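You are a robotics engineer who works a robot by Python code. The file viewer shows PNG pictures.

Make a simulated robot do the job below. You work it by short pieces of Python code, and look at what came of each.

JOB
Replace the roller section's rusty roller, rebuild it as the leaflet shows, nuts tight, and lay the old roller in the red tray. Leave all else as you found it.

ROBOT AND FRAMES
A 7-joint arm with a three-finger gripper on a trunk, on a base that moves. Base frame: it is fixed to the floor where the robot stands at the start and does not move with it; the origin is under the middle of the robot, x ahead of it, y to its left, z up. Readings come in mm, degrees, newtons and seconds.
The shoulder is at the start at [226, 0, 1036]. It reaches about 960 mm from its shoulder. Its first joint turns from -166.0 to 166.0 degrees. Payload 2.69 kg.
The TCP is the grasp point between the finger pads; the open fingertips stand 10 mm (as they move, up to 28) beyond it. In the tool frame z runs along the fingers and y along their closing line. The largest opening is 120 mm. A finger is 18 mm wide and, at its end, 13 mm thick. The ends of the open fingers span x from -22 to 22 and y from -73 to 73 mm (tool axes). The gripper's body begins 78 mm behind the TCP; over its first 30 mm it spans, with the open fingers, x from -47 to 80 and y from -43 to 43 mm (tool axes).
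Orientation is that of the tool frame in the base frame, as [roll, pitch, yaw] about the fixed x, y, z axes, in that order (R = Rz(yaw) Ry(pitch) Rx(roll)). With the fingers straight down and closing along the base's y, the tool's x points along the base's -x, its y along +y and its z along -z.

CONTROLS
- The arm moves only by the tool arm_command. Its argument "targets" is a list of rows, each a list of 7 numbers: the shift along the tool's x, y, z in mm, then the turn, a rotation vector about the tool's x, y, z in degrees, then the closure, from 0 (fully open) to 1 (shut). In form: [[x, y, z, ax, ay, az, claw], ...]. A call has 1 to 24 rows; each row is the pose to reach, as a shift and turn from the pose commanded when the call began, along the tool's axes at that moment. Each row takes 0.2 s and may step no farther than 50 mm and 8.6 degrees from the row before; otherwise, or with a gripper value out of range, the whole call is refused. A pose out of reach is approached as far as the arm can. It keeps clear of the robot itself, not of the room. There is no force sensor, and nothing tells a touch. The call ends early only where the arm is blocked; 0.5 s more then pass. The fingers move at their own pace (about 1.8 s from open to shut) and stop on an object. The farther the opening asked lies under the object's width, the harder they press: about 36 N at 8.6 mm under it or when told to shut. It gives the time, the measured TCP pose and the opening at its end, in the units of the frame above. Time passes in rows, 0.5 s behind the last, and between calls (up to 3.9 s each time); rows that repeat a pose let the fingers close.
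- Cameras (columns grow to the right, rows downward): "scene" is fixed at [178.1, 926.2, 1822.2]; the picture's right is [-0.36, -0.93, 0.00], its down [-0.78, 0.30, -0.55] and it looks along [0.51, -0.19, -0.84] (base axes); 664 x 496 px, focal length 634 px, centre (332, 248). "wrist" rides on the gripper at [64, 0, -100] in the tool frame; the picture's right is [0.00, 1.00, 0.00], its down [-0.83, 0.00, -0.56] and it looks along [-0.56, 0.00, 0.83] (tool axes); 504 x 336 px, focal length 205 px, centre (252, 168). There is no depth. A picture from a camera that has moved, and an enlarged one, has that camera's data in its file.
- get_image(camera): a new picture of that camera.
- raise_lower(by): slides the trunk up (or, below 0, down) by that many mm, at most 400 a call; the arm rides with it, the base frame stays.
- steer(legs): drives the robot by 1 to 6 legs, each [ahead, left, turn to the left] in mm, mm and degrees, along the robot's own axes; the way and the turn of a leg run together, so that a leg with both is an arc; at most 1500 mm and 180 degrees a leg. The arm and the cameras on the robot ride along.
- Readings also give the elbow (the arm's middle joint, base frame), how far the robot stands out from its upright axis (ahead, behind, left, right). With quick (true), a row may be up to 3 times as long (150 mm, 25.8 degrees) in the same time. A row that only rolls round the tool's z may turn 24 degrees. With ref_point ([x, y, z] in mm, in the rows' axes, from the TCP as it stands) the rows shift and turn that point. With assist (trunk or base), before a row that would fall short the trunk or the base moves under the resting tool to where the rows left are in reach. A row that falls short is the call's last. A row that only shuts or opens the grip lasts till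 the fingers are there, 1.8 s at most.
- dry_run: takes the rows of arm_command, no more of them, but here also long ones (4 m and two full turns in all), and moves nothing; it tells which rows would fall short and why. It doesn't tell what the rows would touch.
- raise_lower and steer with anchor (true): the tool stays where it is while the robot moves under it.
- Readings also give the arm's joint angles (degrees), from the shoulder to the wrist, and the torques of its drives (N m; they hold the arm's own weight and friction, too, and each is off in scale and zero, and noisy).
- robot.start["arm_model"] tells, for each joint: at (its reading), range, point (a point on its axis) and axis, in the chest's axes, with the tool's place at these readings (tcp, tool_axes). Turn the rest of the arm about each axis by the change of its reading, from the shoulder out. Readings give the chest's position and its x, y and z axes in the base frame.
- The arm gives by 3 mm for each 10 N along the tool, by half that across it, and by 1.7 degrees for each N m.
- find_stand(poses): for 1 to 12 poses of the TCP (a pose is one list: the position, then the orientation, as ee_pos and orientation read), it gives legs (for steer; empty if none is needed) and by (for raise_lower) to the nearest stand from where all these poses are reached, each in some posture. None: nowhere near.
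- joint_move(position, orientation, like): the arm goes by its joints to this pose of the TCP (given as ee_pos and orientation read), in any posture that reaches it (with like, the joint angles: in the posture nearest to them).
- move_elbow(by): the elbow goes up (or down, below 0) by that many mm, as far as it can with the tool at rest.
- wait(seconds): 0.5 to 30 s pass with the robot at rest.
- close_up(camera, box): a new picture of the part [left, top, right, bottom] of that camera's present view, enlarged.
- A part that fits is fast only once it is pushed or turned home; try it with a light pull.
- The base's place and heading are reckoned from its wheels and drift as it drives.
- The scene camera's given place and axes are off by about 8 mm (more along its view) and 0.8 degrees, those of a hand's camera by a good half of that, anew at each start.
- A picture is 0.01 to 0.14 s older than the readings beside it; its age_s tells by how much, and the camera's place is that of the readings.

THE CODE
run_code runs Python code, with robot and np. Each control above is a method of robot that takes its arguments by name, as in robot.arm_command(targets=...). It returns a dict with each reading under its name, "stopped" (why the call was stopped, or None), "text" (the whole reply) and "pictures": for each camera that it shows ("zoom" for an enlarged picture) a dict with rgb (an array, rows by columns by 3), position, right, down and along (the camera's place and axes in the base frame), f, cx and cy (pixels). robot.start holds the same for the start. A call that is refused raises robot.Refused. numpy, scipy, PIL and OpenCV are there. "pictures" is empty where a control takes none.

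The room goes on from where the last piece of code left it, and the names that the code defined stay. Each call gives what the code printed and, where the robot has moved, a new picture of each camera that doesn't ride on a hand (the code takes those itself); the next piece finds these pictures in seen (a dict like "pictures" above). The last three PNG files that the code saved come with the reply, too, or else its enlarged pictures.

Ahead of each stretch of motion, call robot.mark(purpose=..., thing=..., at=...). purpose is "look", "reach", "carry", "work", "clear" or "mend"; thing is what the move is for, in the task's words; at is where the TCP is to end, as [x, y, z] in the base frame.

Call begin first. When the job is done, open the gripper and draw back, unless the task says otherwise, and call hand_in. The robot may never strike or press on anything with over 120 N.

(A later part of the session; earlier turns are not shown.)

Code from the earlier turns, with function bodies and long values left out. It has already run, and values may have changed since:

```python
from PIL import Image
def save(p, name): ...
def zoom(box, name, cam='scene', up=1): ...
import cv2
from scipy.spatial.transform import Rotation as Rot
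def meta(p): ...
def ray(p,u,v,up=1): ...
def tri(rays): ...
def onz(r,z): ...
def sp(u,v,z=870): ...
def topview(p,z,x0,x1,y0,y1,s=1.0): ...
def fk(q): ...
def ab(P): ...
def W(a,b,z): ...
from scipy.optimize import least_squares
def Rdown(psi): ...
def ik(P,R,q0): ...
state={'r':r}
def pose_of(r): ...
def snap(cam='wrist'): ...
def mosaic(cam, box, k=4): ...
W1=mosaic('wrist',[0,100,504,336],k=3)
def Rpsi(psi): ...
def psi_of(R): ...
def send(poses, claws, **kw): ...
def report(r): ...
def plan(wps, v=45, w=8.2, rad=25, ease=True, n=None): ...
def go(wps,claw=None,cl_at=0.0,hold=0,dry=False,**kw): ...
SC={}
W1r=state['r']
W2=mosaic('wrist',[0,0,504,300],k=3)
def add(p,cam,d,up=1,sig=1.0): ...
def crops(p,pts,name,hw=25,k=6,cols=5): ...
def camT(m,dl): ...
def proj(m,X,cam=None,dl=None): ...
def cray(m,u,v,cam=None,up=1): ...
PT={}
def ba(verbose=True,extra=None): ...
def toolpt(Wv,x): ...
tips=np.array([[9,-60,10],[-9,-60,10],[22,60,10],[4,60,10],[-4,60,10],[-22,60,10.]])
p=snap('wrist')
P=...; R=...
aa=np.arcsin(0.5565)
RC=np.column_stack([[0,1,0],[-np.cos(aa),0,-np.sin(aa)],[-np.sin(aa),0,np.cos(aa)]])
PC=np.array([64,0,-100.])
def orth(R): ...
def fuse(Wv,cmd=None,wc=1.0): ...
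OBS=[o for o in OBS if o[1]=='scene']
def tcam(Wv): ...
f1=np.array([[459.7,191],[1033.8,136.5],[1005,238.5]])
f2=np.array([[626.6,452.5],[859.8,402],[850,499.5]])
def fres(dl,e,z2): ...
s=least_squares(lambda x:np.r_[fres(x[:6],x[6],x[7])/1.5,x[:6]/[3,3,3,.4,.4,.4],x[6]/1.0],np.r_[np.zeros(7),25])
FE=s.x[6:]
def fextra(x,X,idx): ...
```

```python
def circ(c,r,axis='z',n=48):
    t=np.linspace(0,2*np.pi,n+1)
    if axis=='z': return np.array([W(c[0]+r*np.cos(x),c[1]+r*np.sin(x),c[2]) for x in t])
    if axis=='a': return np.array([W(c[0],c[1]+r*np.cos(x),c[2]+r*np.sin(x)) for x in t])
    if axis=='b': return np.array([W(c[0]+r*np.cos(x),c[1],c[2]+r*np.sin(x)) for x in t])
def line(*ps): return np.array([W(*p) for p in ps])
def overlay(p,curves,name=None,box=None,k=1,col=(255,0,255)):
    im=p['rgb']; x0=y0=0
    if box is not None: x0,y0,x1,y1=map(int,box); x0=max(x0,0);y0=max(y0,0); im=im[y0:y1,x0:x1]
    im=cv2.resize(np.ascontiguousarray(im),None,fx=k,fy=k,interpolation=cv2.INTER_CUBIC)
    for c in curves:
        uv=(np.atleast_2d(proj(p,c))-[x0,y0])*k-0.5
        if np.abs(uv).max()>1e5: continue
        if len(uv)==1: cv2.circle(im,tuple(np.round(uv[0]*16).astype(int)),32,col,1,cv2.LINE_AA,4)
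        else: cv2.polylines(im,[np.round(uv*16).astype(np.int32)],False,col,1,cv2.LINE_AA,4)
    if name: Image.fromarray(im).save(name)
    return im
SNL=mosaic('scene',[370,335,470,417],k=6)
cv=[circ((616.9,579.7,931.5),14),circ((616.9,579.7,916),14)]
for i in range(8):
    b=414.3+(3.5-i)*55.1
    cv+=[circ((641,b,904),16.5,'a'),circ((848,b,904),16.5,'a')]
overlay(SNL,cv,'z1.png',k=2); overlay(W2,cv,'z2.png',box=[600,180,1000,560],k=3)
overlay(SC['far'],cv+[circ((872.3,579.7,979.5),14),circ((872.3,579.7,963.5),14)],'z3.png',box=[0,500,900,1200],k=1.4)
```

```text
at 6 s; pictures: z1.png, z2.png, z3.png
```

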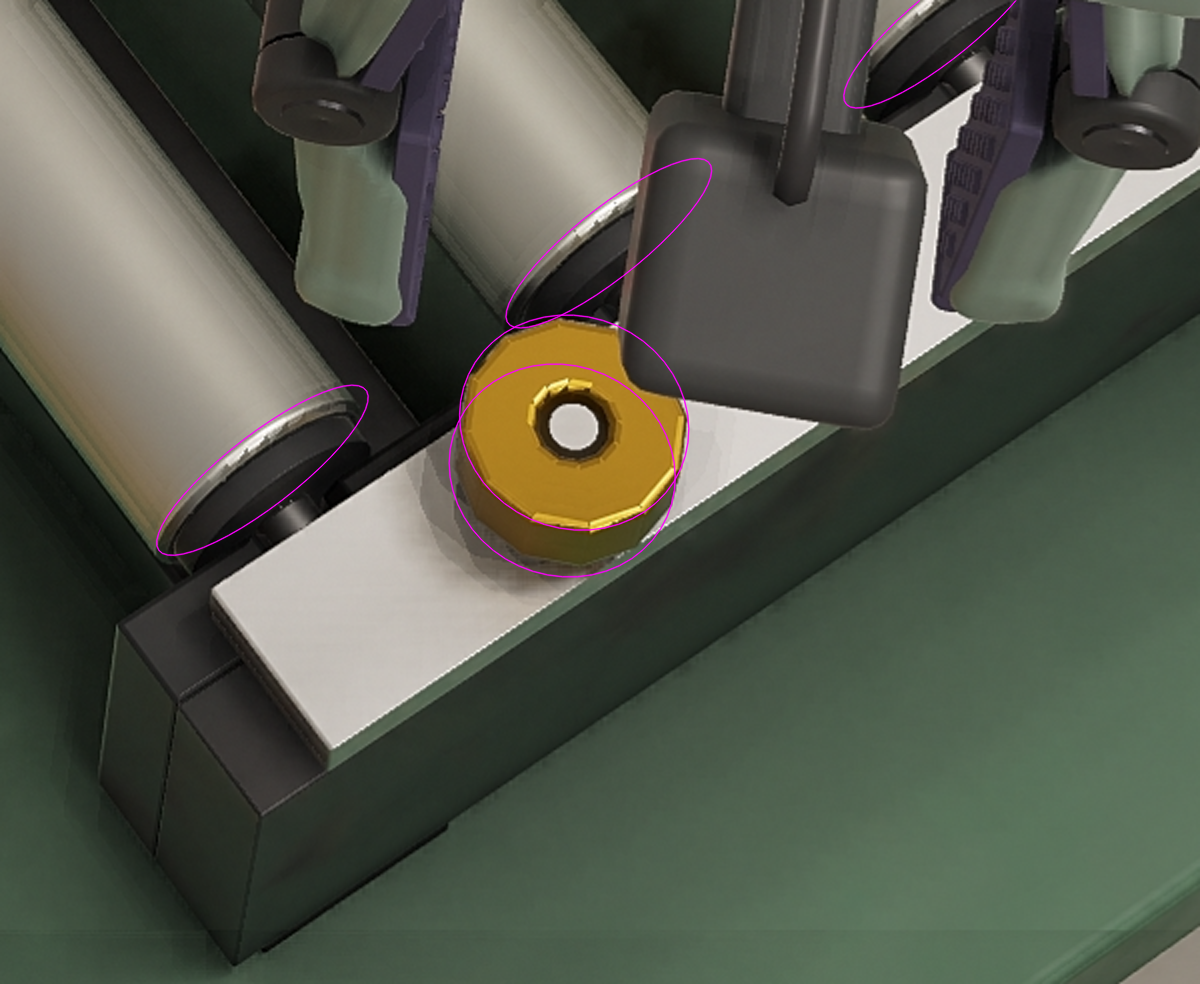

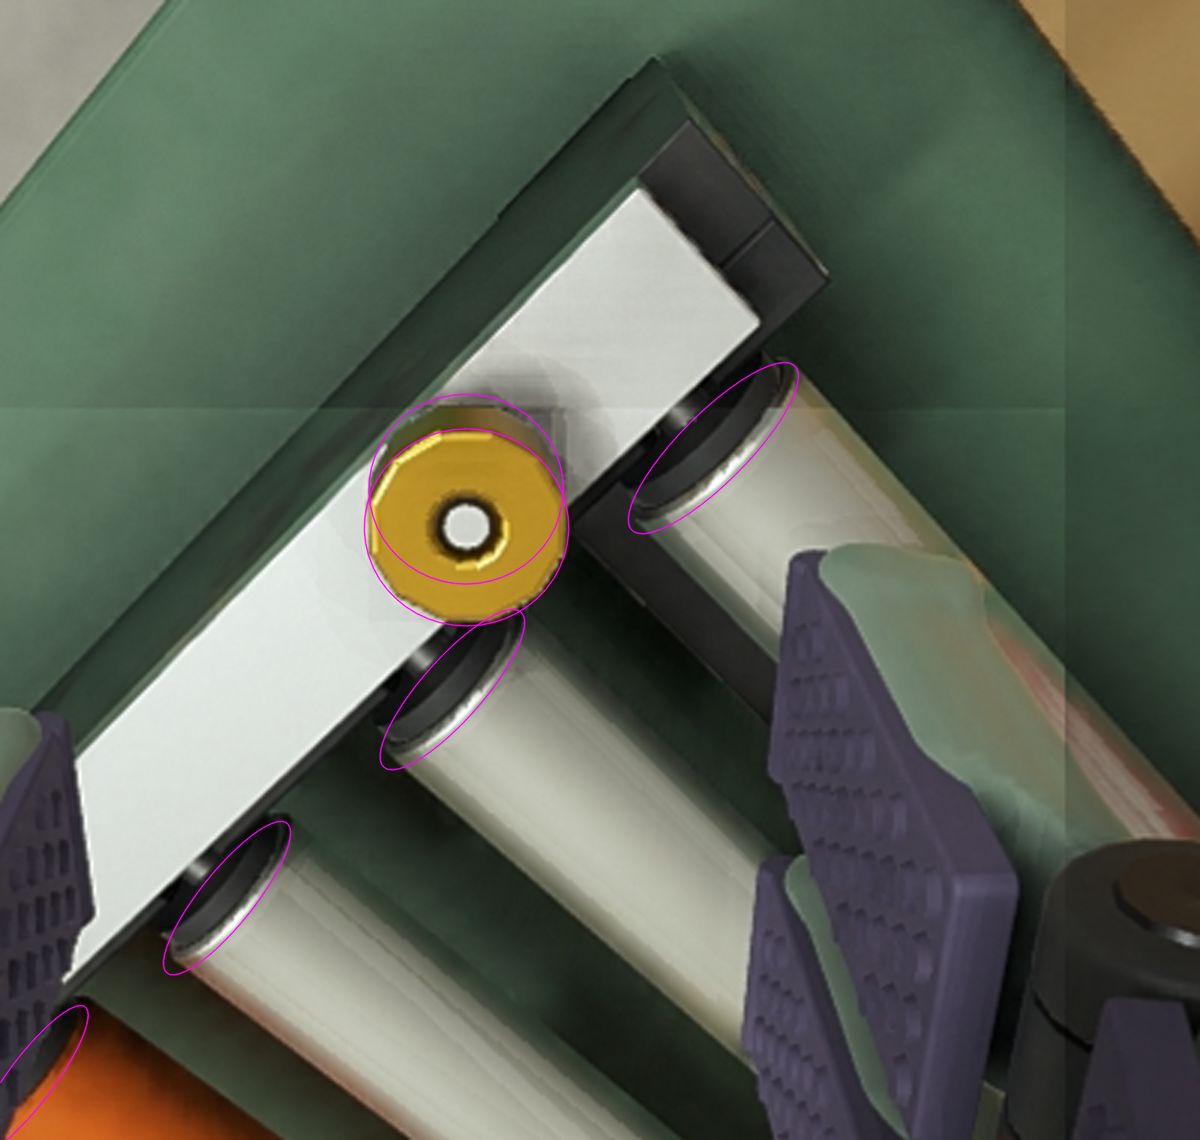

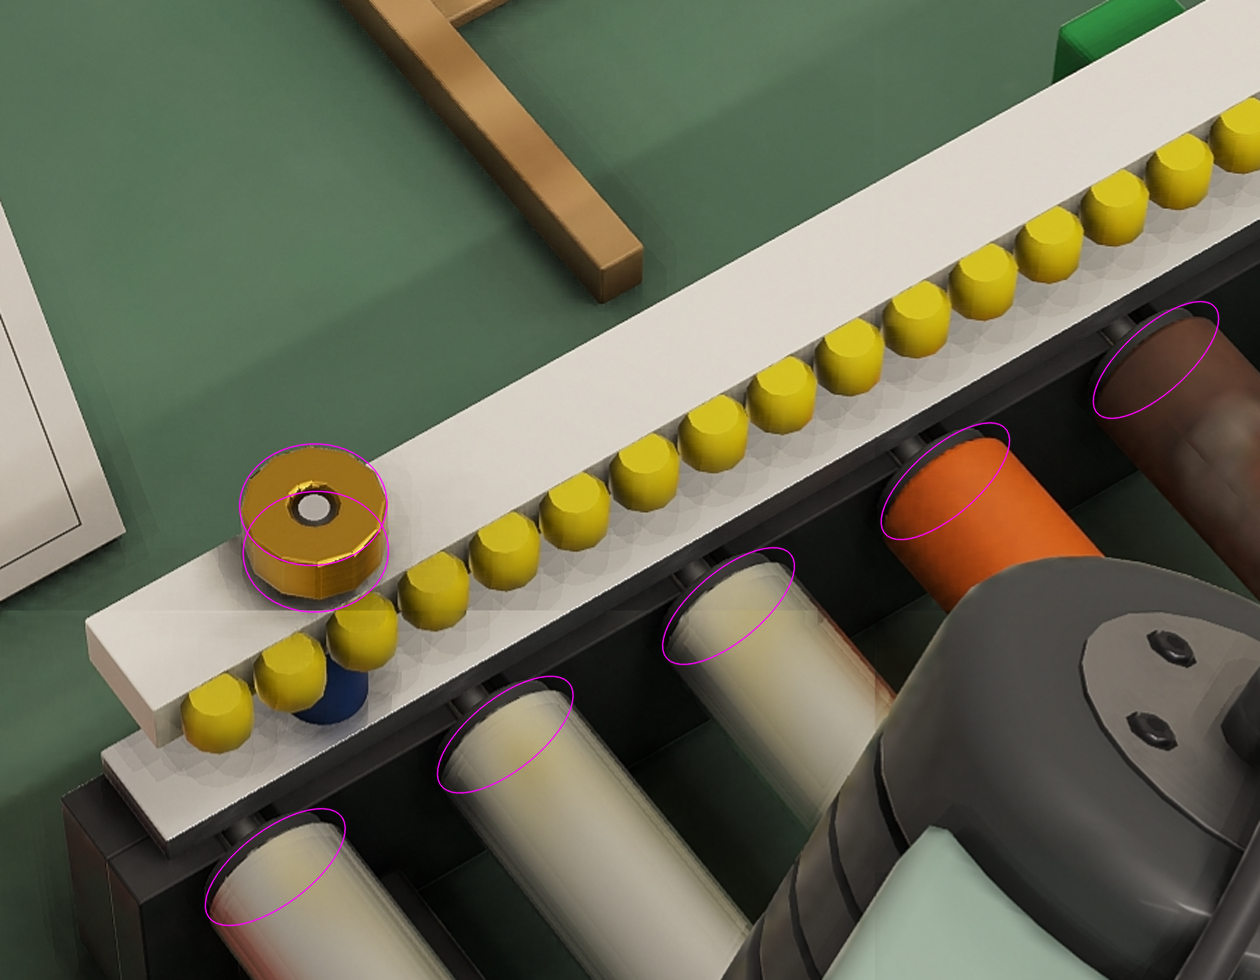

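```python
def view(box=(0,0,504,300),k=3,name=None):
    Wv=mosaic('wrist',list(box),k=k); Wv['r']=state['r']; Wv['cmd']=(state['cmdP'].copy(),state['cmdR'].copy()); fuse(Wv,Wv['cmd'])
    VIEWS.append(Wv)
    if name: save(Wv,name)
    return Wv
VIEWS=[]
robot.mark(purpose='reach',thing='near left nut',at=list(map(float,W(616.9,579.7,950))))
r=go([(W(616.9,579.7,1010),135),(W(616.9,579.7,975),135)],claw=0.667,v=35)
W3=view()
cv=[circ((616.9,579.7,931),13.6),circ((616.9,579.7,930),3)]+[PT[n] for n in PT]
overlay(W3,cv,'z1.png')
print(ab(W3['Pc']-state['cmdP']),ab(np.degrees(Rot.from_matrix(W3['Rc']@state['cmdR'].T).as_rotvec())))
```

```text
t 7.4 ab [616.07 580.87 974.6 ] psi 135.0 err [-0.83  1.17 -0.4 ] rot [-0.21 -0.21 -0.  ] w 40.2 stop None
   q [32.0, 106.1, -65.1, 131.0, 118.4, -97.3, 149.2] tq [0.66, 10.87, 7.15, -5.71, -0.15, 0.02, 0.0] trunk [-613.0, 0.0]
[-0.21  1.22 -2.74] [-0.1  -0.11  0.12]
at 7 s; pictures: scene, z1.png
```

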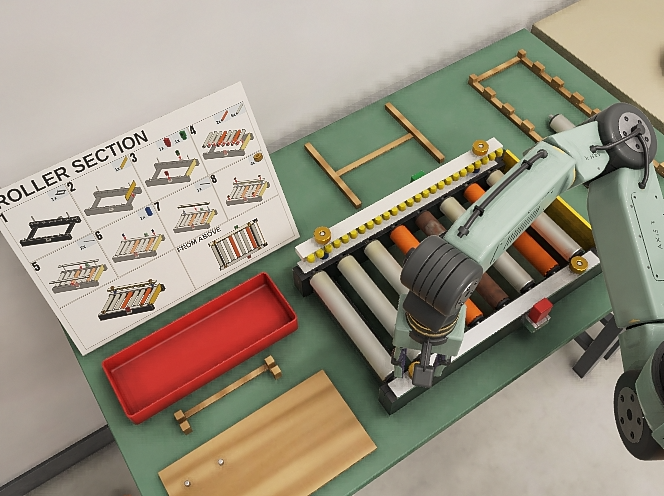

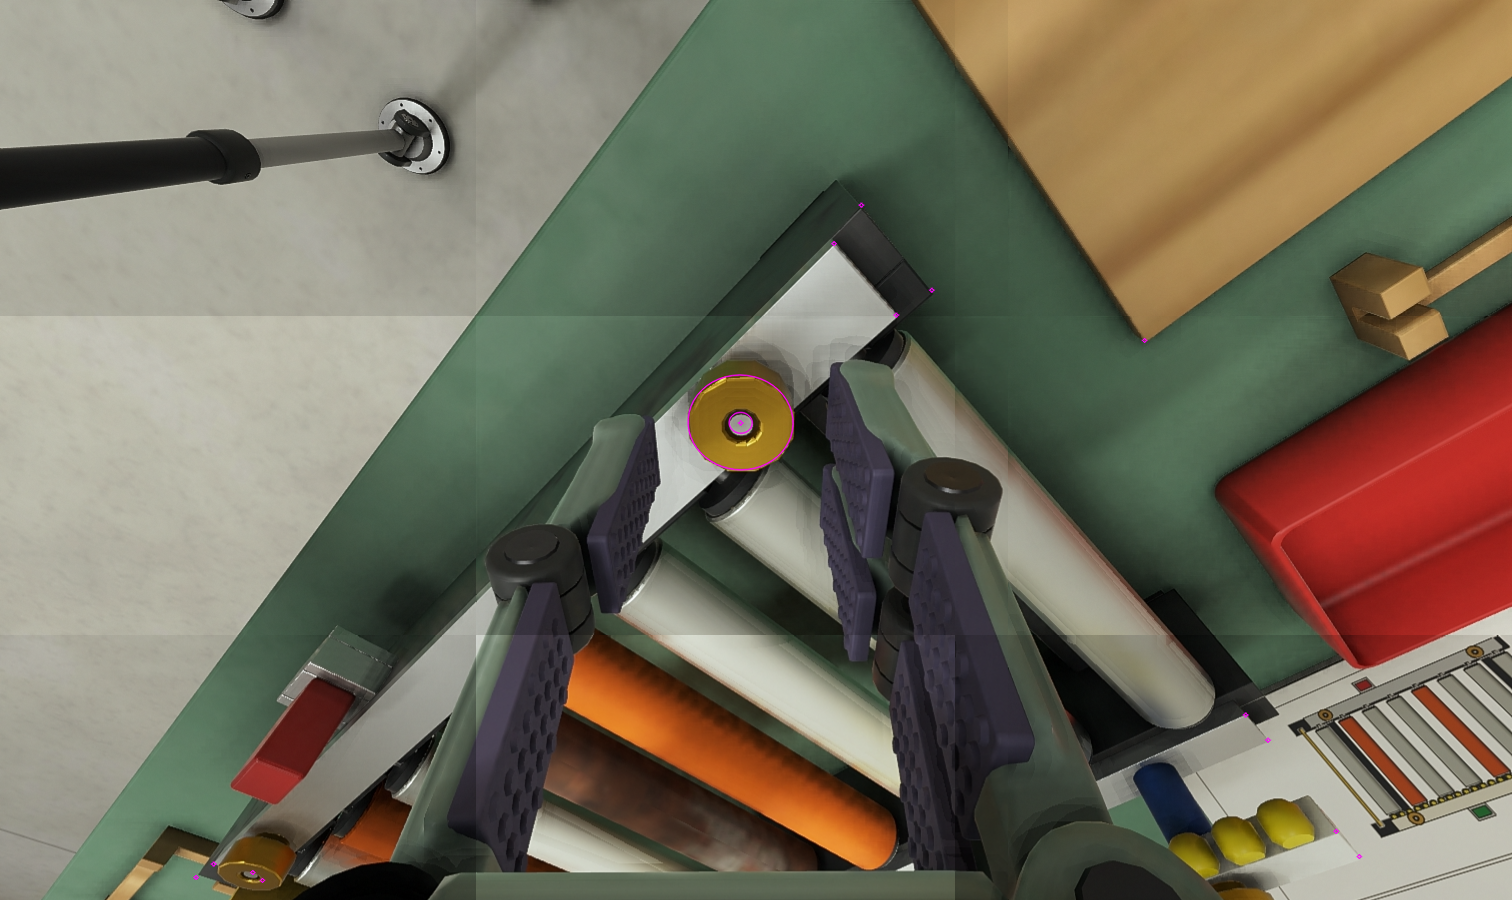

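```python
def blob(p,u,v,rad):
    # centroid of the bright, colourless stud end near (u,v)
    x0,y0=int(u-rad),int(v-rad); im=p['rgb'][y0:y0+2*int(rad)+1,x0:x0+2*int(rad)+1].astype(float)
    g=cv2.GaussianBlur(im.min(2),(0,0),0.7); c=g[int(rad)-2:int(rad)+3,int(rad)-2:int(rad)+3].mean()
    m=(g>0.6*c).astype(np.uint8); n,lab=cv2.connectedComponents(m); m=lab==lab[int(rad),int(rad)]
    ys,xs=np.nonzero(m); return (x0+xs.mean()+0.5,y0+ys.mean()+0.5)
def corner(p,u,v,win=5):
    g=cv2.cvtColor(np.ascontiguousarray(p['rgb']),cv2.COLOR_RGB2GRAY)
    c=cv2.cornerSubPix(g,np.array([[[u-.5,v-.5]]],np.float32),(win,win),(-1,-1),(3,40,0.01))[0,0]+0.5
    return (float(c[0]),float(c[1]))
d={'sNL':blob(W3,*proj(W3,PT['sNL']),20)}
for n in ['nsLo','nsLi','nrLi','bFR','gLb','fsLo','fsLi']: d[n]=corner(W3,*proj(W3,PT[n]))
for n in d: print(n,np.array(d[n]),np.array(d[n])-proj(W3,PT[n]))
crops(W3,d,'z1.png',hw=18,cols=4)
```

```text
sNL [741.29 425.13] [0.58 2.16]
nsLo [835.09 244.34] [0.98 0.73]
nsLi [897.5  316.42] [1.15 1.32]
nrLi [933.14 293.83] [1.31 3.62]
bFR [1145.01  341.74] [0.36 1.31]
gLb [1360.92  859.04] [1.55 2.46]
fsLo [1268.67  741.35] [0.58 1.19]
fsLi [1245.91  714.45] [ 0.24 -0.49]
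at 7 s; pictures: z1.png
```

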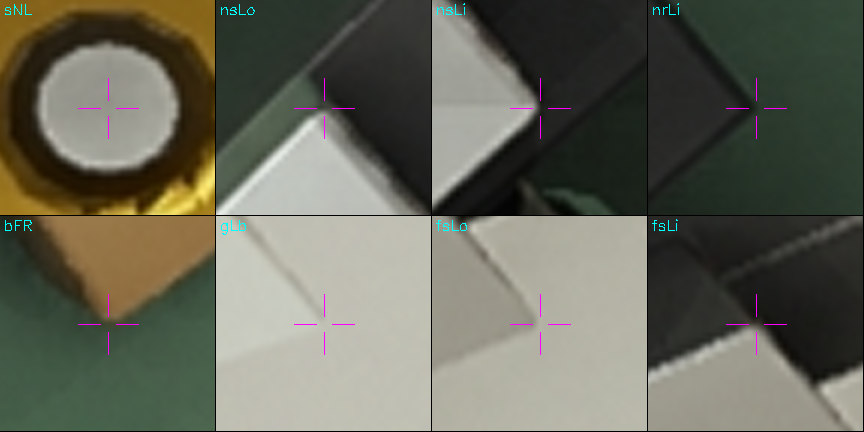

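```python
d.pop('nrLi'); add(W3,'wrist',d,1,0.6)
ba(extra=fextra)
def pnp(Wv,d,pts=None,sp=1.0,sr=0.25,sig=0.6):
    # tool pose from known points, with the fused reading as prior
    pts=pts or PT; X=np.array([pts[n] for n in d]);U=np.array([d[n] for n in d]); tc=tcam(Wv)
    def f(x):
        R=Rot.from_rotvec(np.radians(x[3:])).as_matrix()@Wv['R']; P=Wv['P']+x[:3]
        return np.r_[((np.atleast_2d(proj(tc,(X-P)@R))-U)/(sig*Wv['k']/3)).ravel(),x[:3]/sp,x[3:]/sr]
    s=least_squares(f,np.zeros(6),loss='soft_l1',f_scale=2); x=s.x
    R=Rot.from_rotvec(np.radians(x[3:])).as_matrix()@Wv['R']; P=Wv['P']+x[:3]
    Wv['Pv'],Wv['Rv']=P,R; Rc=R@RC; Wv['position']=P+R@PC;Wv['right'],Wv['down'],Wv['along']=Rc.T
    print('seen tool at',ab(P),'minus cmd',ab(P-Wv['cmd'][0]),'rot',ab(np.degrees(Rot.from_matrix(R@Wv['cmd'][1].T).as_rotvec())),'res',dict(zip(d,np.round(np.hypot(*s.fun[:-6].reshape(-1,2).T),1).tolist())))
    return P,R
P,R=pnp(W3,d); print('stud in tool',R.T@(PT['sNL']-P))
```

```text
scene [-4.34  5.32  6.98 -0.12 -0.94  0.56] [4.21 3.47 2.44 0.21 0.24 0.16]
wrist [ 3.24 -5.06 -4.67  0.05  0.11  0.23] [0.49 0.47 0.99 0.12 0.11 0.14]
views [[-0.04 -0.02  0.01  0.01 -0.03  0.05]
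 [ 0.08  0.04 -0.09 -0.02  0.03 -0.02]
 [-0.04 -0.05  0.06  0.02 -0.   -0.01]]
rms 0.3434728369249512 []
bFL [723.66 969.58 855.48] [1.57 1.11 1.46]
bFR [723.71 680.26 855.47] [1.16 0.7  1.46]
bNL [574.71 969.56 855.46] [1.27 1.13 1.46]
bNR [574.78 680.25 855.48] [0.82 0.56 1.45]
fsLi [859.03 625.02 915.82] [1.55 0.93 1.31]
fsLo [883.29 624.97 915.91] [1.64 0.98 1.32]
fsRi [858.95 206.29 915.87] [2.05 2.32 1.32]
gLb [883.4  624.68 963.82] [1.54 0.95 1.25]
gLf [859.04 624.65 963.82] [1.46 0.96 1.27]
gRb [883.34 206.09 963.82] [2.1  2.3  1.27]
gRf [858.8  206.21 963.82] [2.   2.26 1.27]
nrLi [632.79 635.27 909.55] [1.02 0.55 2.32]
nrLo [603.9  635.21 909.55] [1.   0.67 2.33]
nrRo [604.18 167.47 909.55] [1.61 2.78 2.33]
nsLi [629.   624.98 915.88] [0.78 0.51 1.32]
nsLo [604.37 625.06 915.87] [0.73 0.48 1.31]
nsRi [628.69 206.35 915.87] [1.35 2.1  1.32]
nsRo [604.41 206.33 915.87] [1.31 2.09 1.32]
pin1 [683.55 885.14 864.95] [1.47 0.97 1.79]
pin2 [683.93 939.74 864.95] [1.54 1.12 1.79]
sFL [871.85 579.84 979.42] [1.63 0.97 1.37]
sFR [871.77 250.06 979.42] [1.95 2.14 1.38]
sNL [616.88 579.89 931.25] [0.82 0.58 1.59]
sNR [616.82 250.12 931.24] [1.33 2.08 1.6 ]
seen tool at [616.52 580.45 973.73] minus cmd [-0.38  0.75 -1.27] rot [-0.07 -0.11  0.06] res {'sNL': 0.2, 'nsLo': 0.3, 'nsLi': 0.2, 'bFR': 0.2, 'gLb': 0.2, 'fsLo': 0.6, 'fsLi': 1.0}
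stud in tool [-0.56 -0.16 42.47]
at 7 s; pictures: none, as the robot has not moved
```

```python
def cw(w): return float(np.clip(1-w/120,0,1))
def grip(w,n=1):
    return send([(state['cmdP'].copy(),state['cmdR'].copy())]*n,[cw(w)]*n)
def twist(deg,dz,step=23,claw=None,dry=False,**kw):
    N=int(np.ceil(abs(deg)/step+(0.9 if abs(deg)>step else 0))); wt=np.ones(N)
    if N>=3: wt[0]=.55;wt[-1]=.55
    s=np.cumsum(wt)/wt.sum(); P0=state['cmdP'].copy(); p0=state['psi']
    poses=[(P0+[0,0,dz*x],Rpsi(p0+deg*x)) for x in s]; c=state['claw'] if claw is None else claw
    if dry: print(send(poses,[c]*N,dry=True)['text']); return
    try: r=send(poses,[c]*N,**kw)
    except robot.Refused as e:
        print('refused',e); r=send(poses,[c]*N,quick=True)
    state['psi']=p0+deg; return r
r=go([(W(617.3,579.2,951.3),135)],v=15)
robot.mark(purpose='work',thing='near left nut',at=list(map(float,state['cmdP'])))
r=grip(16)
W4=view(box=(170,80,330,220),k=6,name='z1.png')
r=twist(120,0.8)
W5=view(box=(170,80,330,220),k=6,name='z2.png')
print(r['text'])
```

```text
t 8.4 ab [616.83 580.6  951.2 ] psi 134.9 err [-0.47  1.4  -0.1 ] rot [-0.14 -0.14 -0.1 ] w 40.2 stop None
   q [32.2, 104.5, -68.2, 132.9, 115.4, -95.5, 149.6] tq [0.68, 11.51, 7.47, -4.87, -0.06, 0.11, 0.19] trunk [-613.0, 0.0]
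t 9.3 ab [617.1  579.51 949.4 ] psi 134.9 err [-0.2   0.31 -1.9 ] rot [-0.21 -0.07 -0.1 ] w 27.0 stop None
   q [32.2, 104.5, -68.2, 133.0, 115.5, -95.6, 149.6] tq [0.92, 11.78, 7.88, -5.34, -0.67, 0.49, 0.13] trunk [-613.0, 0.0]
t 11.1 ab [616.67 581.25 950.8 ] psi 255.2 err [-0.63  2.05 -1.3 ] rot [0.34 0.12 0.2 ] w 26.8 stop None
   q [31.4, 101.9, -67.1, 133.1, 114.4, -97.5, 30.2] tq [1.47, 11.8, 8.07, -4.47, -0.14, -1.23, 0.07] trunk [-613.0, 0.0]
time_s: 11.1
ee_pos: [473.8, 702.6, 950.8]
orientation: [179.8, 0.3, -92.1]
width: 26.8
joint angles: [31.4, 101.9, -67.1, 133.1, 114.4, -97.5, 30.2]
joint torques: [1.47, 11.8, 8.07, -4.47, -0.14, -1.23, 0.07]
elbow: [611.0, 372.4, 1122.3]
joints allow a turn about the tool's z of: [150.0, -210.0]
trunk travel left (down, up): [-613.0, 0.0]
robot x, y, heading: [49.3, 408.9, 12.4]
stands out: [612.0, 306.0, 306.0, 306.0]
chest position: [175.2, 435.2, 1035.4]
chest axes: [[0.9765, 0.2157, -0.0002], [-0.2157, 0.9765, -0.0004], [0.0001, 0.0004, 1.0]]
at 11 s; pictures: scene, z1.png, z2.png
```

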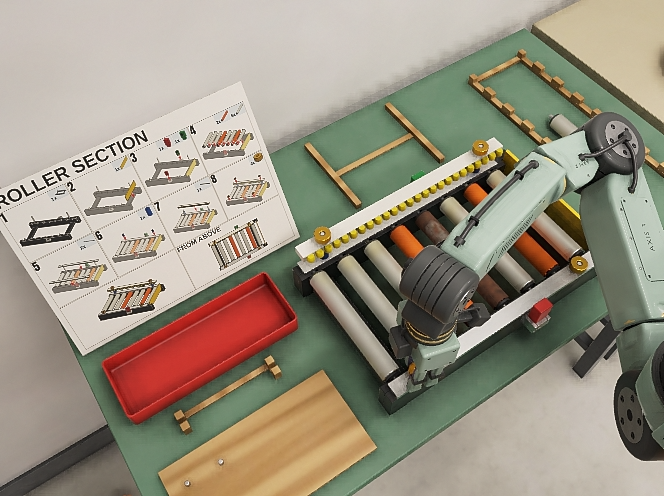

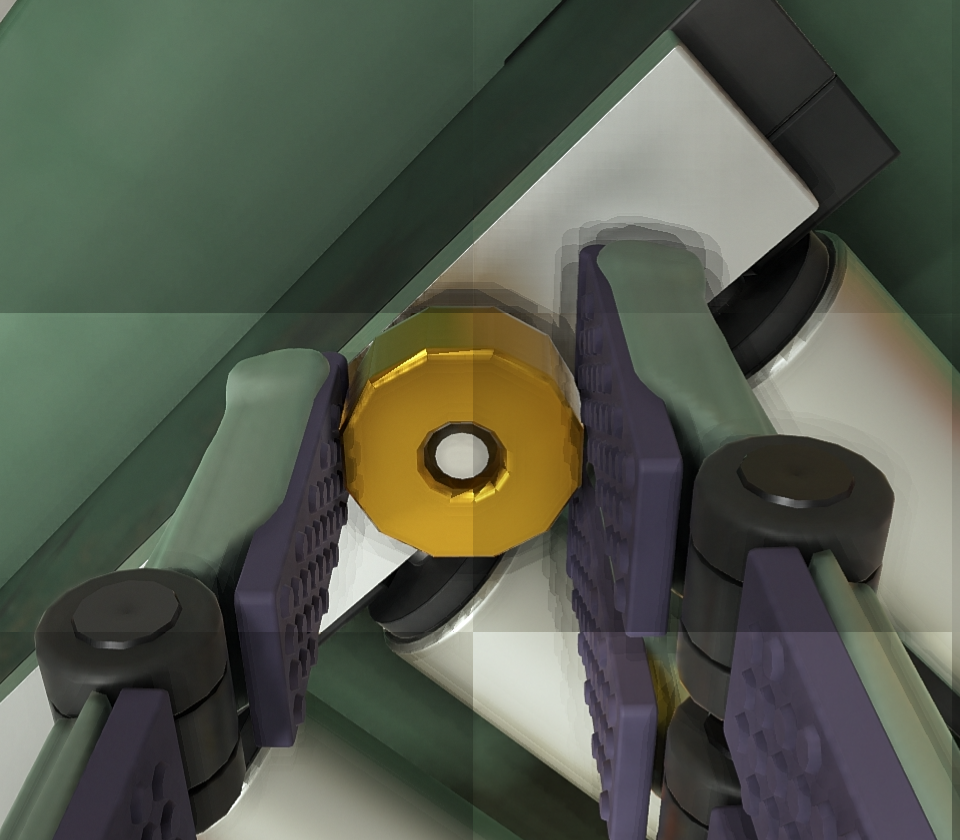

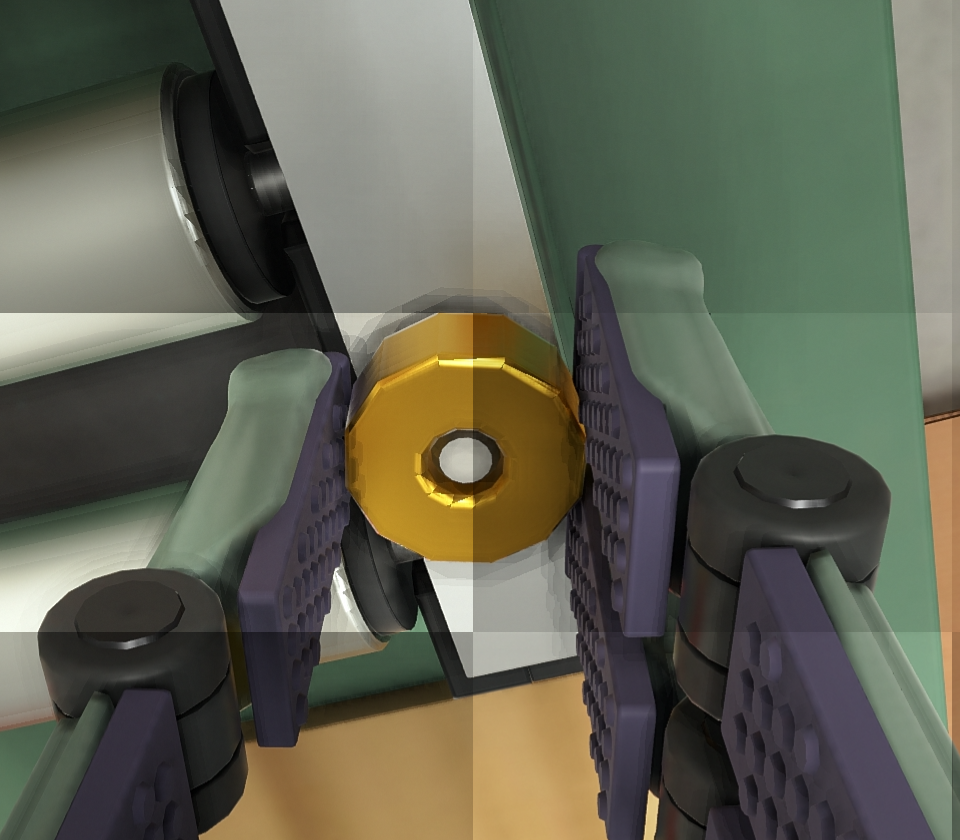

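```python
def nutpic(Wv,c=None,hw=150,k=3):
    u,v=c or (465,460); return cv2.resize(Wv['rgb'][v-hw:v+hw,u-hw:u+hw],None,fx=k,fy=k,interpolation=cv2.INTER_CUBIC)
Image.fromarray(np.hstack([nutpic(W4,k=2.5),nutpic(W5,k=2.5)])).save('z1.png')
print(blob(W4,461,456,40),blob(W5,465,460,40))
for Wv in (W4,W5):
    g=Wv['rgb'][:,455:468].astype(float).mean(1); y=g[:,0]-g[:,2]
    print('bottom edge', 530+np.argmin(np.diff(y[530:590]))+1, 'hole top',410+np.argmin(np.diff(y[410:440]))+1)
```

```text
(np.float64(461.83422459893046), np.float64(455.8267379679144)) (np.float64(462.38710711994867), np.float64(460.5891597177678))
bottom edge 556 hole top 422
bottom edge 562 hole top 429
at 11 s; pictures: z1.png
```

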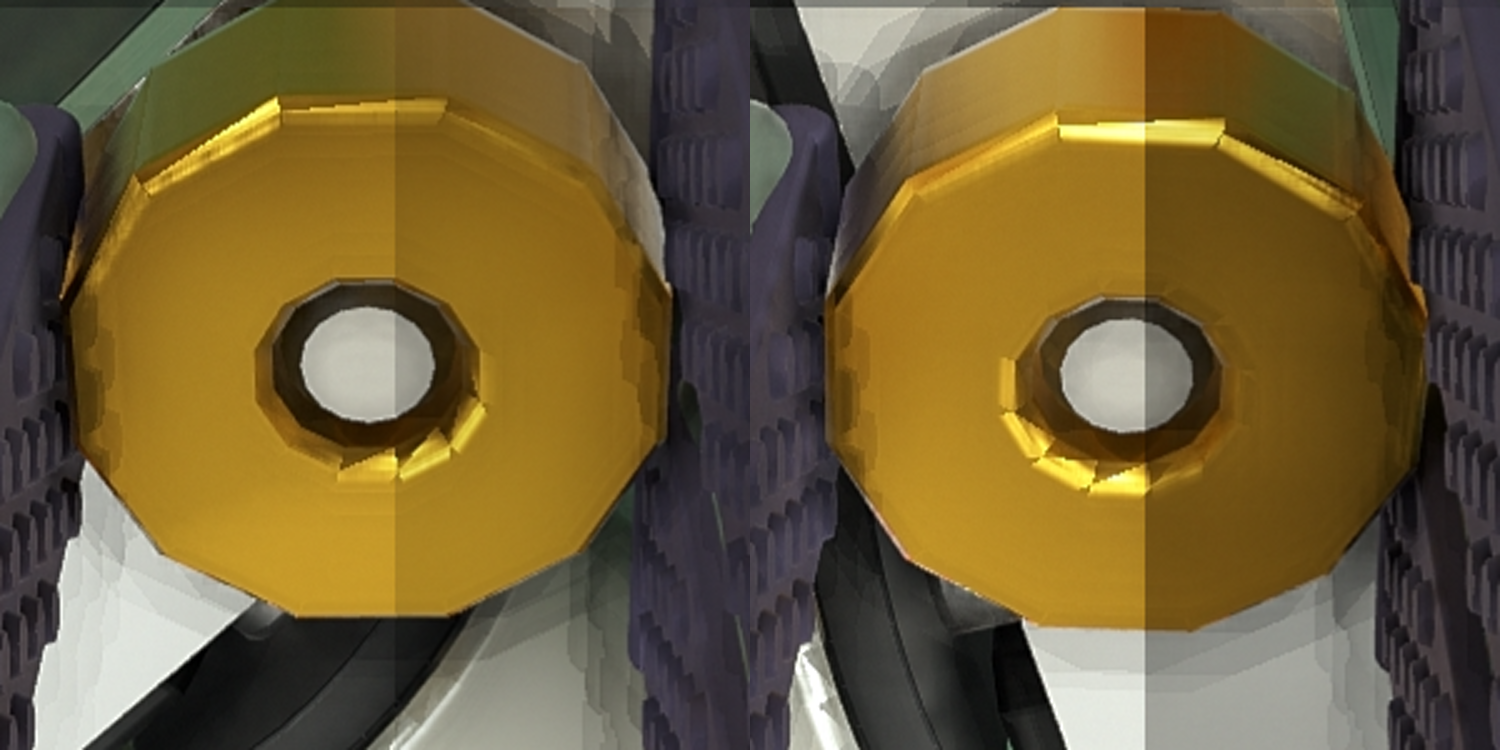

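```python
r=twist(195,2.0)
W6=view(box=(170,80,330,220),k=6,name='z1.png')
print(blob(W6,463,458,40))
g=W6['rgb'][:,455:468].astype(float).mean(1); y=g[:,0]-g[:,2]
print('bottom edge', 530+np.argmin(np.diff(y[530:590]))+1, 'hole top',405+np.argmin(np.diff(y[405:440]))+1)
```

```text
t 13.5 ab [615.78 580.94 951.1 ] psi 90.2 err [-1.52  1.74 -3.  ] rot [-0.   0.2  0.2] w 26.8 stop None
   q [28.9, 96.7, -65.4, 133.2, 112.3, -102.7, -162.2] tq [1.05, 14.48, 8.7, -6.06, -1.18, -0.59, 0.09] trunk [-613.0, 0.0]
(np.float64(465.2377049180328), np.float64(457.7062400846113))
bottom edge 562 hole top 429
at 14 s; pictures: scene, z1.png
```

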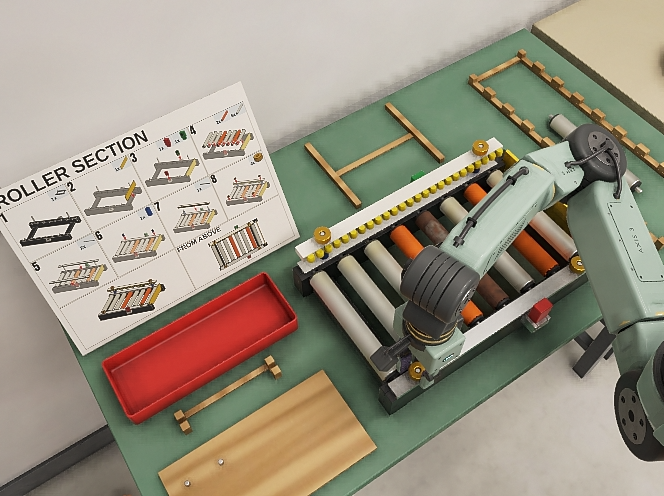

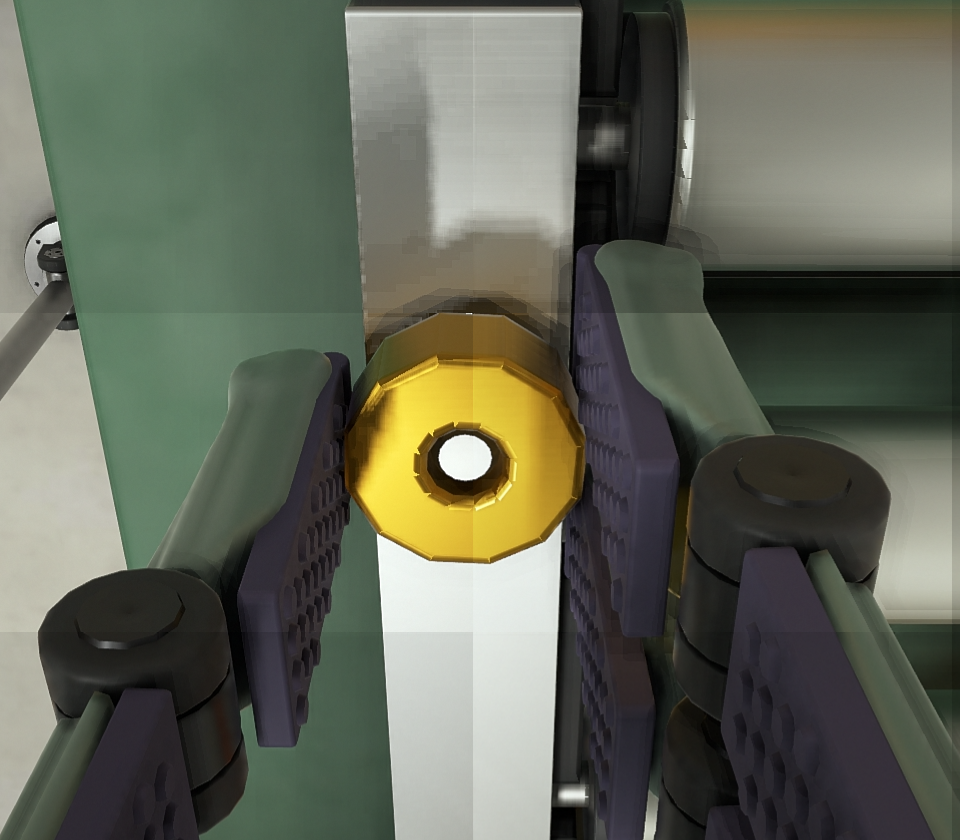

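```python
def tile(name=None,box=(205,128,289,184)):
    p=robot.close_up(camera='wrist',box=list(box))['pictures']['zoom']; m=meta(p); m['rgb']=np.asarray(p['rgb']).astype(np.uint8); m['cam']='wrist'
    m['k']=m['f']/204.8; m['r']=state['r']; m['cmd']=(state['cmdP'].copy(),state['cmdR'].copy()); fuse(m,m['cmd'])
    if name: save(m,name)
    return m
def regrip(deg,P1,wo=36,wc=16,step=23.5):
    # open, swing by deg, close again: one call
    P0=state['cmdP'].copy();p0=state['psi']
    N=int(np.ceil(abs(deg)/step+0.9)); wt=np.ones(N); wt[0]=wt[-1]=.55; s=np.cumsum(wt)/wt.sum()
    poses=[(P0,Rpsi(p0))]+[(P0+(P1-P0)*x,Rpsi(p0+deg*x)) for x in s]+[(P1,Rpsi(p0+deg))]
    claws=[cw(wo)]*(N+1)+[cw(wc)]
    r=send(poses,claws); state['psi']=p0+deg; return r
def strip_imgs(ts,name):
    ims=[t['rgb'] for t in ts]
    while len(ims)%3 and len(ims)>3: ims.append(np.zeros_like(ims[0]))
    Image.fromarray(np.vstack([np.hstack(ims[i:i+3]) for i in range(0,len(ims),3)])).save(name)
T0=tile()
r=regrip(-330,W(617.3,579.2,952.4))
T1=tile()
r=twist(330,1.15+1.8)
T2=tile()
strip_imgs([T0,T1,T2],'z1.png')
```

```text
t 18.3 ab [617.23 579.17 951.3 ] psi 120.1 err [-0.07 -0.03 -1.1 ] rot [-0.09 -0.05  0.1 ] w 27.2 stop None
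   q [35.1, 111.5, -70.6, 133.1, 118.6, -88.6, 161.1] tq [0.78, 10.98, 7.38, -6.8, -0.77, 0.31, 0.12] trunk [-613.0, 0.0]
t 21.9 ab [615.06 579.56 955.2 ] psi 90.0 err [-2.24  0.36 -0.15] rot [0.1 0.2 0. ] w 26.8 stop None
   q [28.7, 96.4, -64.7, 132.9, 112.7, -103.5, -162.0] tq [1.22, 13.9, 9.09, -6.3, -1.24, -0.07, 0.1] trunk [-613.0, 0.0]
at 22 s; pictures: scene, z1.png
```

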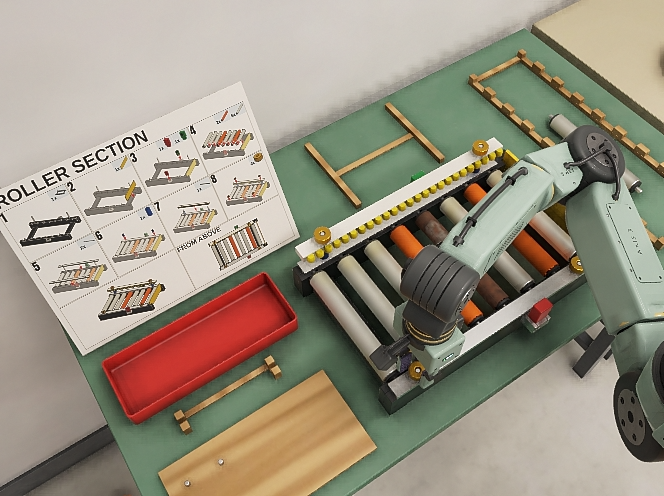

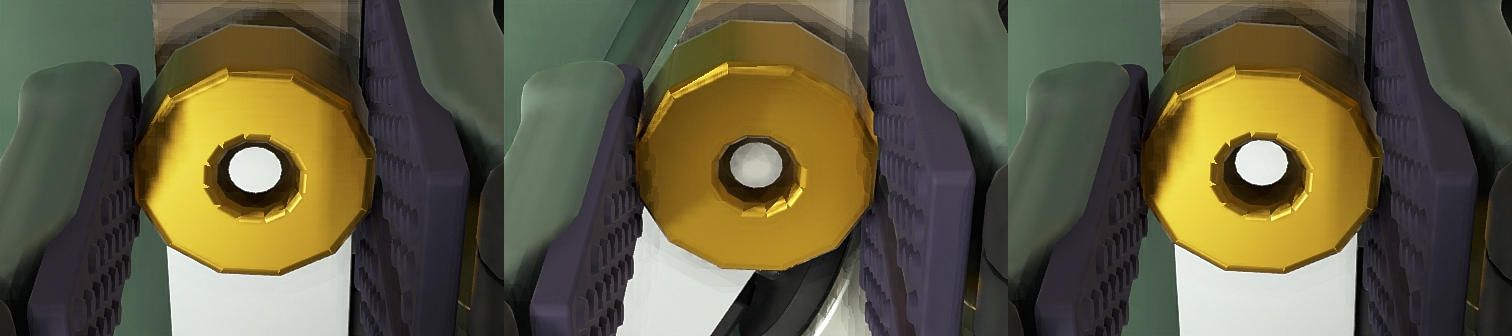

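```python
r=regrip(-330,W(617.3,579.2,953.5))
T3=tile()
r=twist(330,1.15+2.2)
T4=tile()
strip_imgs([T2,T3,T4],'z1.png')
```

```text
t 26.6 ab [617.56 579.72 952.2 ] psi 119.9 err [ 0.26  0.52 -1.3 ] rot [-0.09 -0.05 -0.1 ] w 26.8 stop None
   q [35.2, 111.9, -70.6, 133.0, 118.8, -88.4, 161.1] tq [0.39, 11.16, 7.4, -6.51, -0.73, 0.26, 0.04] trunk [-613.0, 0.0]
t 30.2 ab [615.55 579.45 954.1 ] psi 90.1 err [-1.75  0.25 -2.75] rot [-0.   0.2  0.1] w 26.8 stop None
   q [28.7, 96.1, -64.7, 133.0, 112.4, -103.7, -161.9] tq [0.62, 13.93, 9.91, -6.44, -1.4, -0.24, 0.12] trunk [-613.0, 0.0]
at 30 s; pictures: scene, z1.png
```

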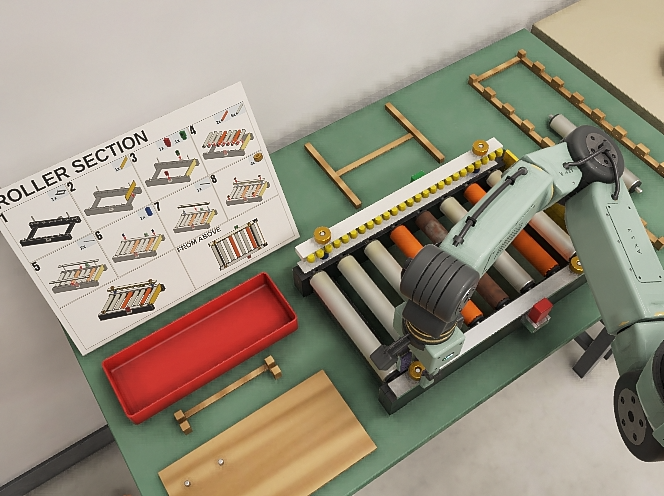

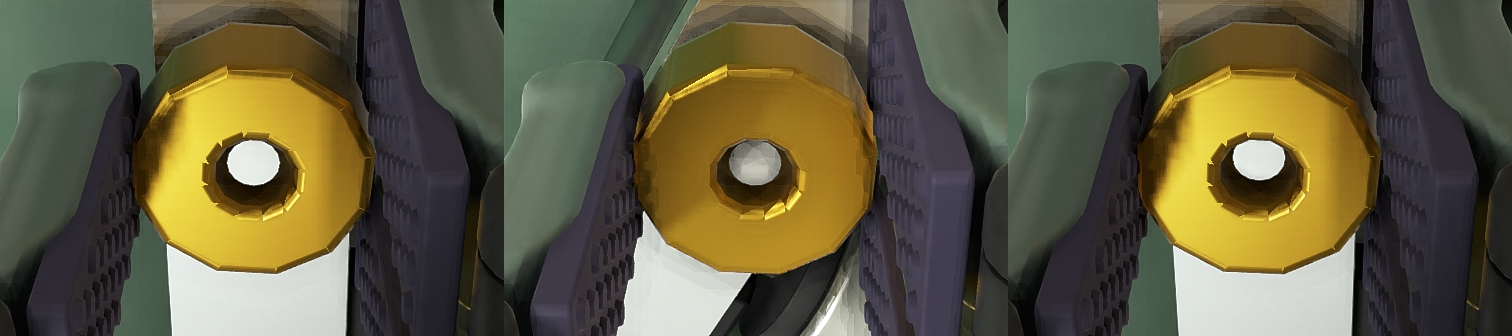

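```python
r=regrip(-330,W(617.3,579.2,954.8))
T5=tile()
r=twist(330,1.35+2.5)
T6=tile()
strip_imgs([T4,T5,T6],'z1.png')
```

```text
t 34.9 ab [616.04 579.34 954.7 ] psi 119.9 err [-1.26  0.14 -0.1 ] rot [-0.01  0.22 -0.1 ] w 26.8 stop None
   q [35.2, 111.4, -70.2, 132.7, 119.1, -89.0, 160.9] tq [0.42, 11.58, 7.31, -6.48, -0.93, 0.47, 0.07] trunk [-613.0, 0.0]
t 38.5 ab [616.64 579.72 956.8 ] psi 90.3 err [-0.66  0.52 -1.85] rot [-0.1  0.1  0.3] w 26.8 stop None
   q [28.3, 95.8, -64.3, 132.8, 112.5, -104.4, -161.8] tq [0.79, 13.15, 7.88, -5.62, -0.88, -0.3, 0.09] trunk [-613.0, 0.0]
at 38 s; pictures: scene, z1.png
```

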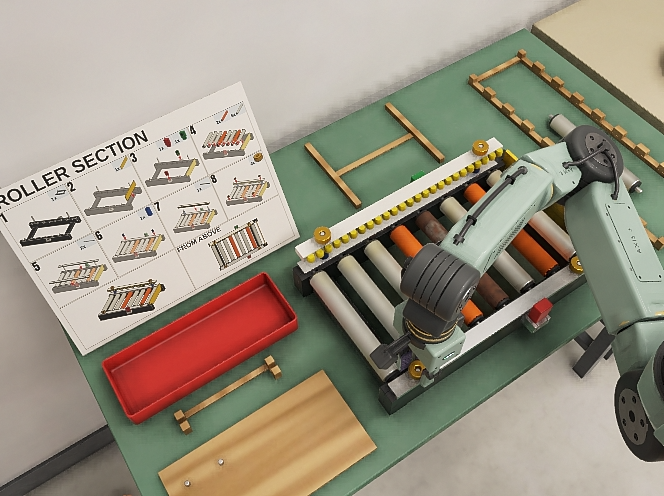

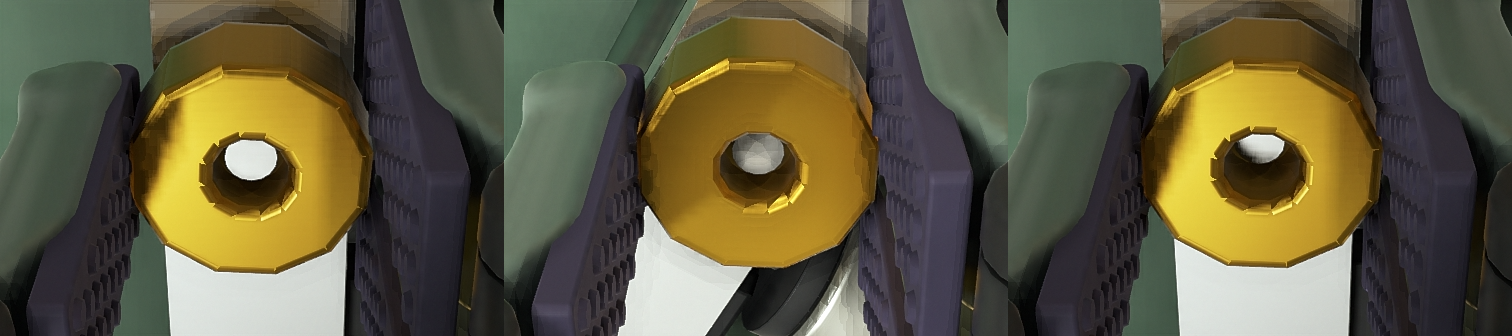

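```python
robot.mark(purpose='carry',thing='near left nut',at=list(map(float,W(617.0,579.4,964))))
r=go([(W(617.0,579.4,964),450)],v=4)
T7=tile('z1.png')
```

```text
t 39.3 ab [616.63 581.05 963.  ] psi 90.0 err [-0.37  1.65 -1.  ] rot [ 0.1 -0.2 -0. ] w 26.8 stop None
   q [28.2, 96.2, -63.5, 132.5, 113.0, -104.8, -161.5] tq [0.85, 13.2, 8.13, -4.78, -0.21, 0.17, 0.24] trunk [-613.0, 0.0]
at 39 s; pictures: scene, z1.png
```

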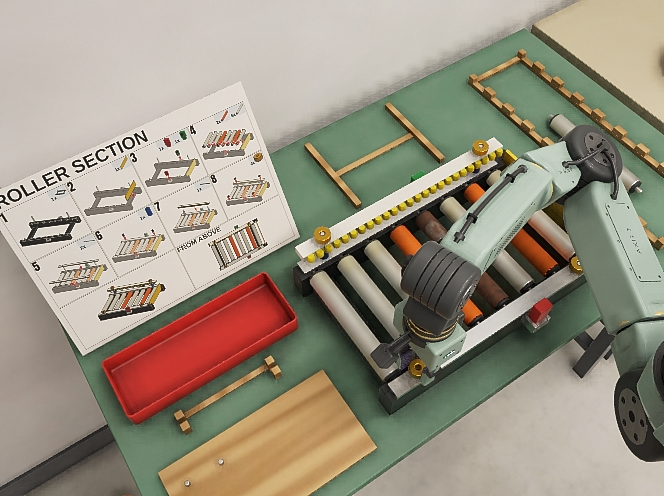

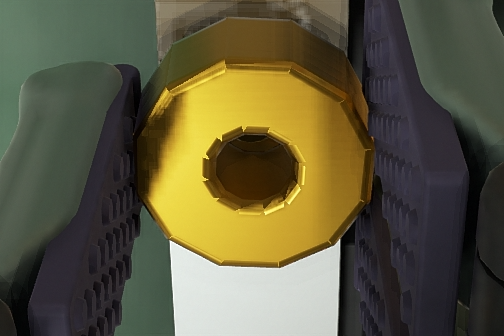

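```python
def go(wps,claw=None,cl_at=0.0,hold=0,dry=False,pre=None,**kw):
    Q=plan(wps,**kw); N=len(Q); quick=kw.get('w',8)>8.6
    c0=state['claw'] if pre is None else pre
    claws=[c0 if (claw is None or i<cl_at*N) else claw for i in range(N)]
    poses=[(q[:3],Rpsi(q[3])) for q in Q]+[(Q[-1,:3],Rpsi(Q[-1,3]))]*hold; claws+=[claws[-1] if claw is None else claw]*hold
    if pre is not None: poses=[(state['cmdP'].copy(),state['cmdR'].copy())]+poses; claws=[pre]+claws
    if dry: print(len(poses),send(poses[:24],claws[:24],dry=True)['text']); return
    for i in range(0,len(poses),24):
        r=send(poses[i:i+24],claws[i:i+24],**({'quick':True} if quick else {}))
        if r['stopped']: break
    state['psi']=float(Q[-1,3]); return r
def gov(wps,**kw):
    return go(wps,**kw)
PARK={'NL':(605,720),'NR':(605,790),'FL':(678,720),'FR':(678,790)}
robot.mark(purpose='carry',thing='near left nut',at=list(map(float,W(*PARK['NL'],890.5))))
wp=[(W(617,579.4,992),450),(W(605,720,985),330),(W(605,720,896),300)]
go(wp,w=20,v=35,rad=[10,40],dry=True)
r=go(wp,w=20,v=35,rad=[10,40])
V=view(name='z1.png')
```

```text
10 every row is in reach
t 41.7 ab [604.3  720.58 895.4 ] psi 299.8 err [-0.7   0.58 -0.6 ] rot [ 0.32 -0.16 -0.2 ] w 26.8 stop None
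   q [7.3, 106.3, -84.1, 120.0, 106.7, -86.7, -7.0] tq [-0.1, 14.22, 9.18, -4.06, -0.03, 0.07, 0.07] trunk [-613.0, 0.0]
at 42 s; pictures: scene, z1.png
```

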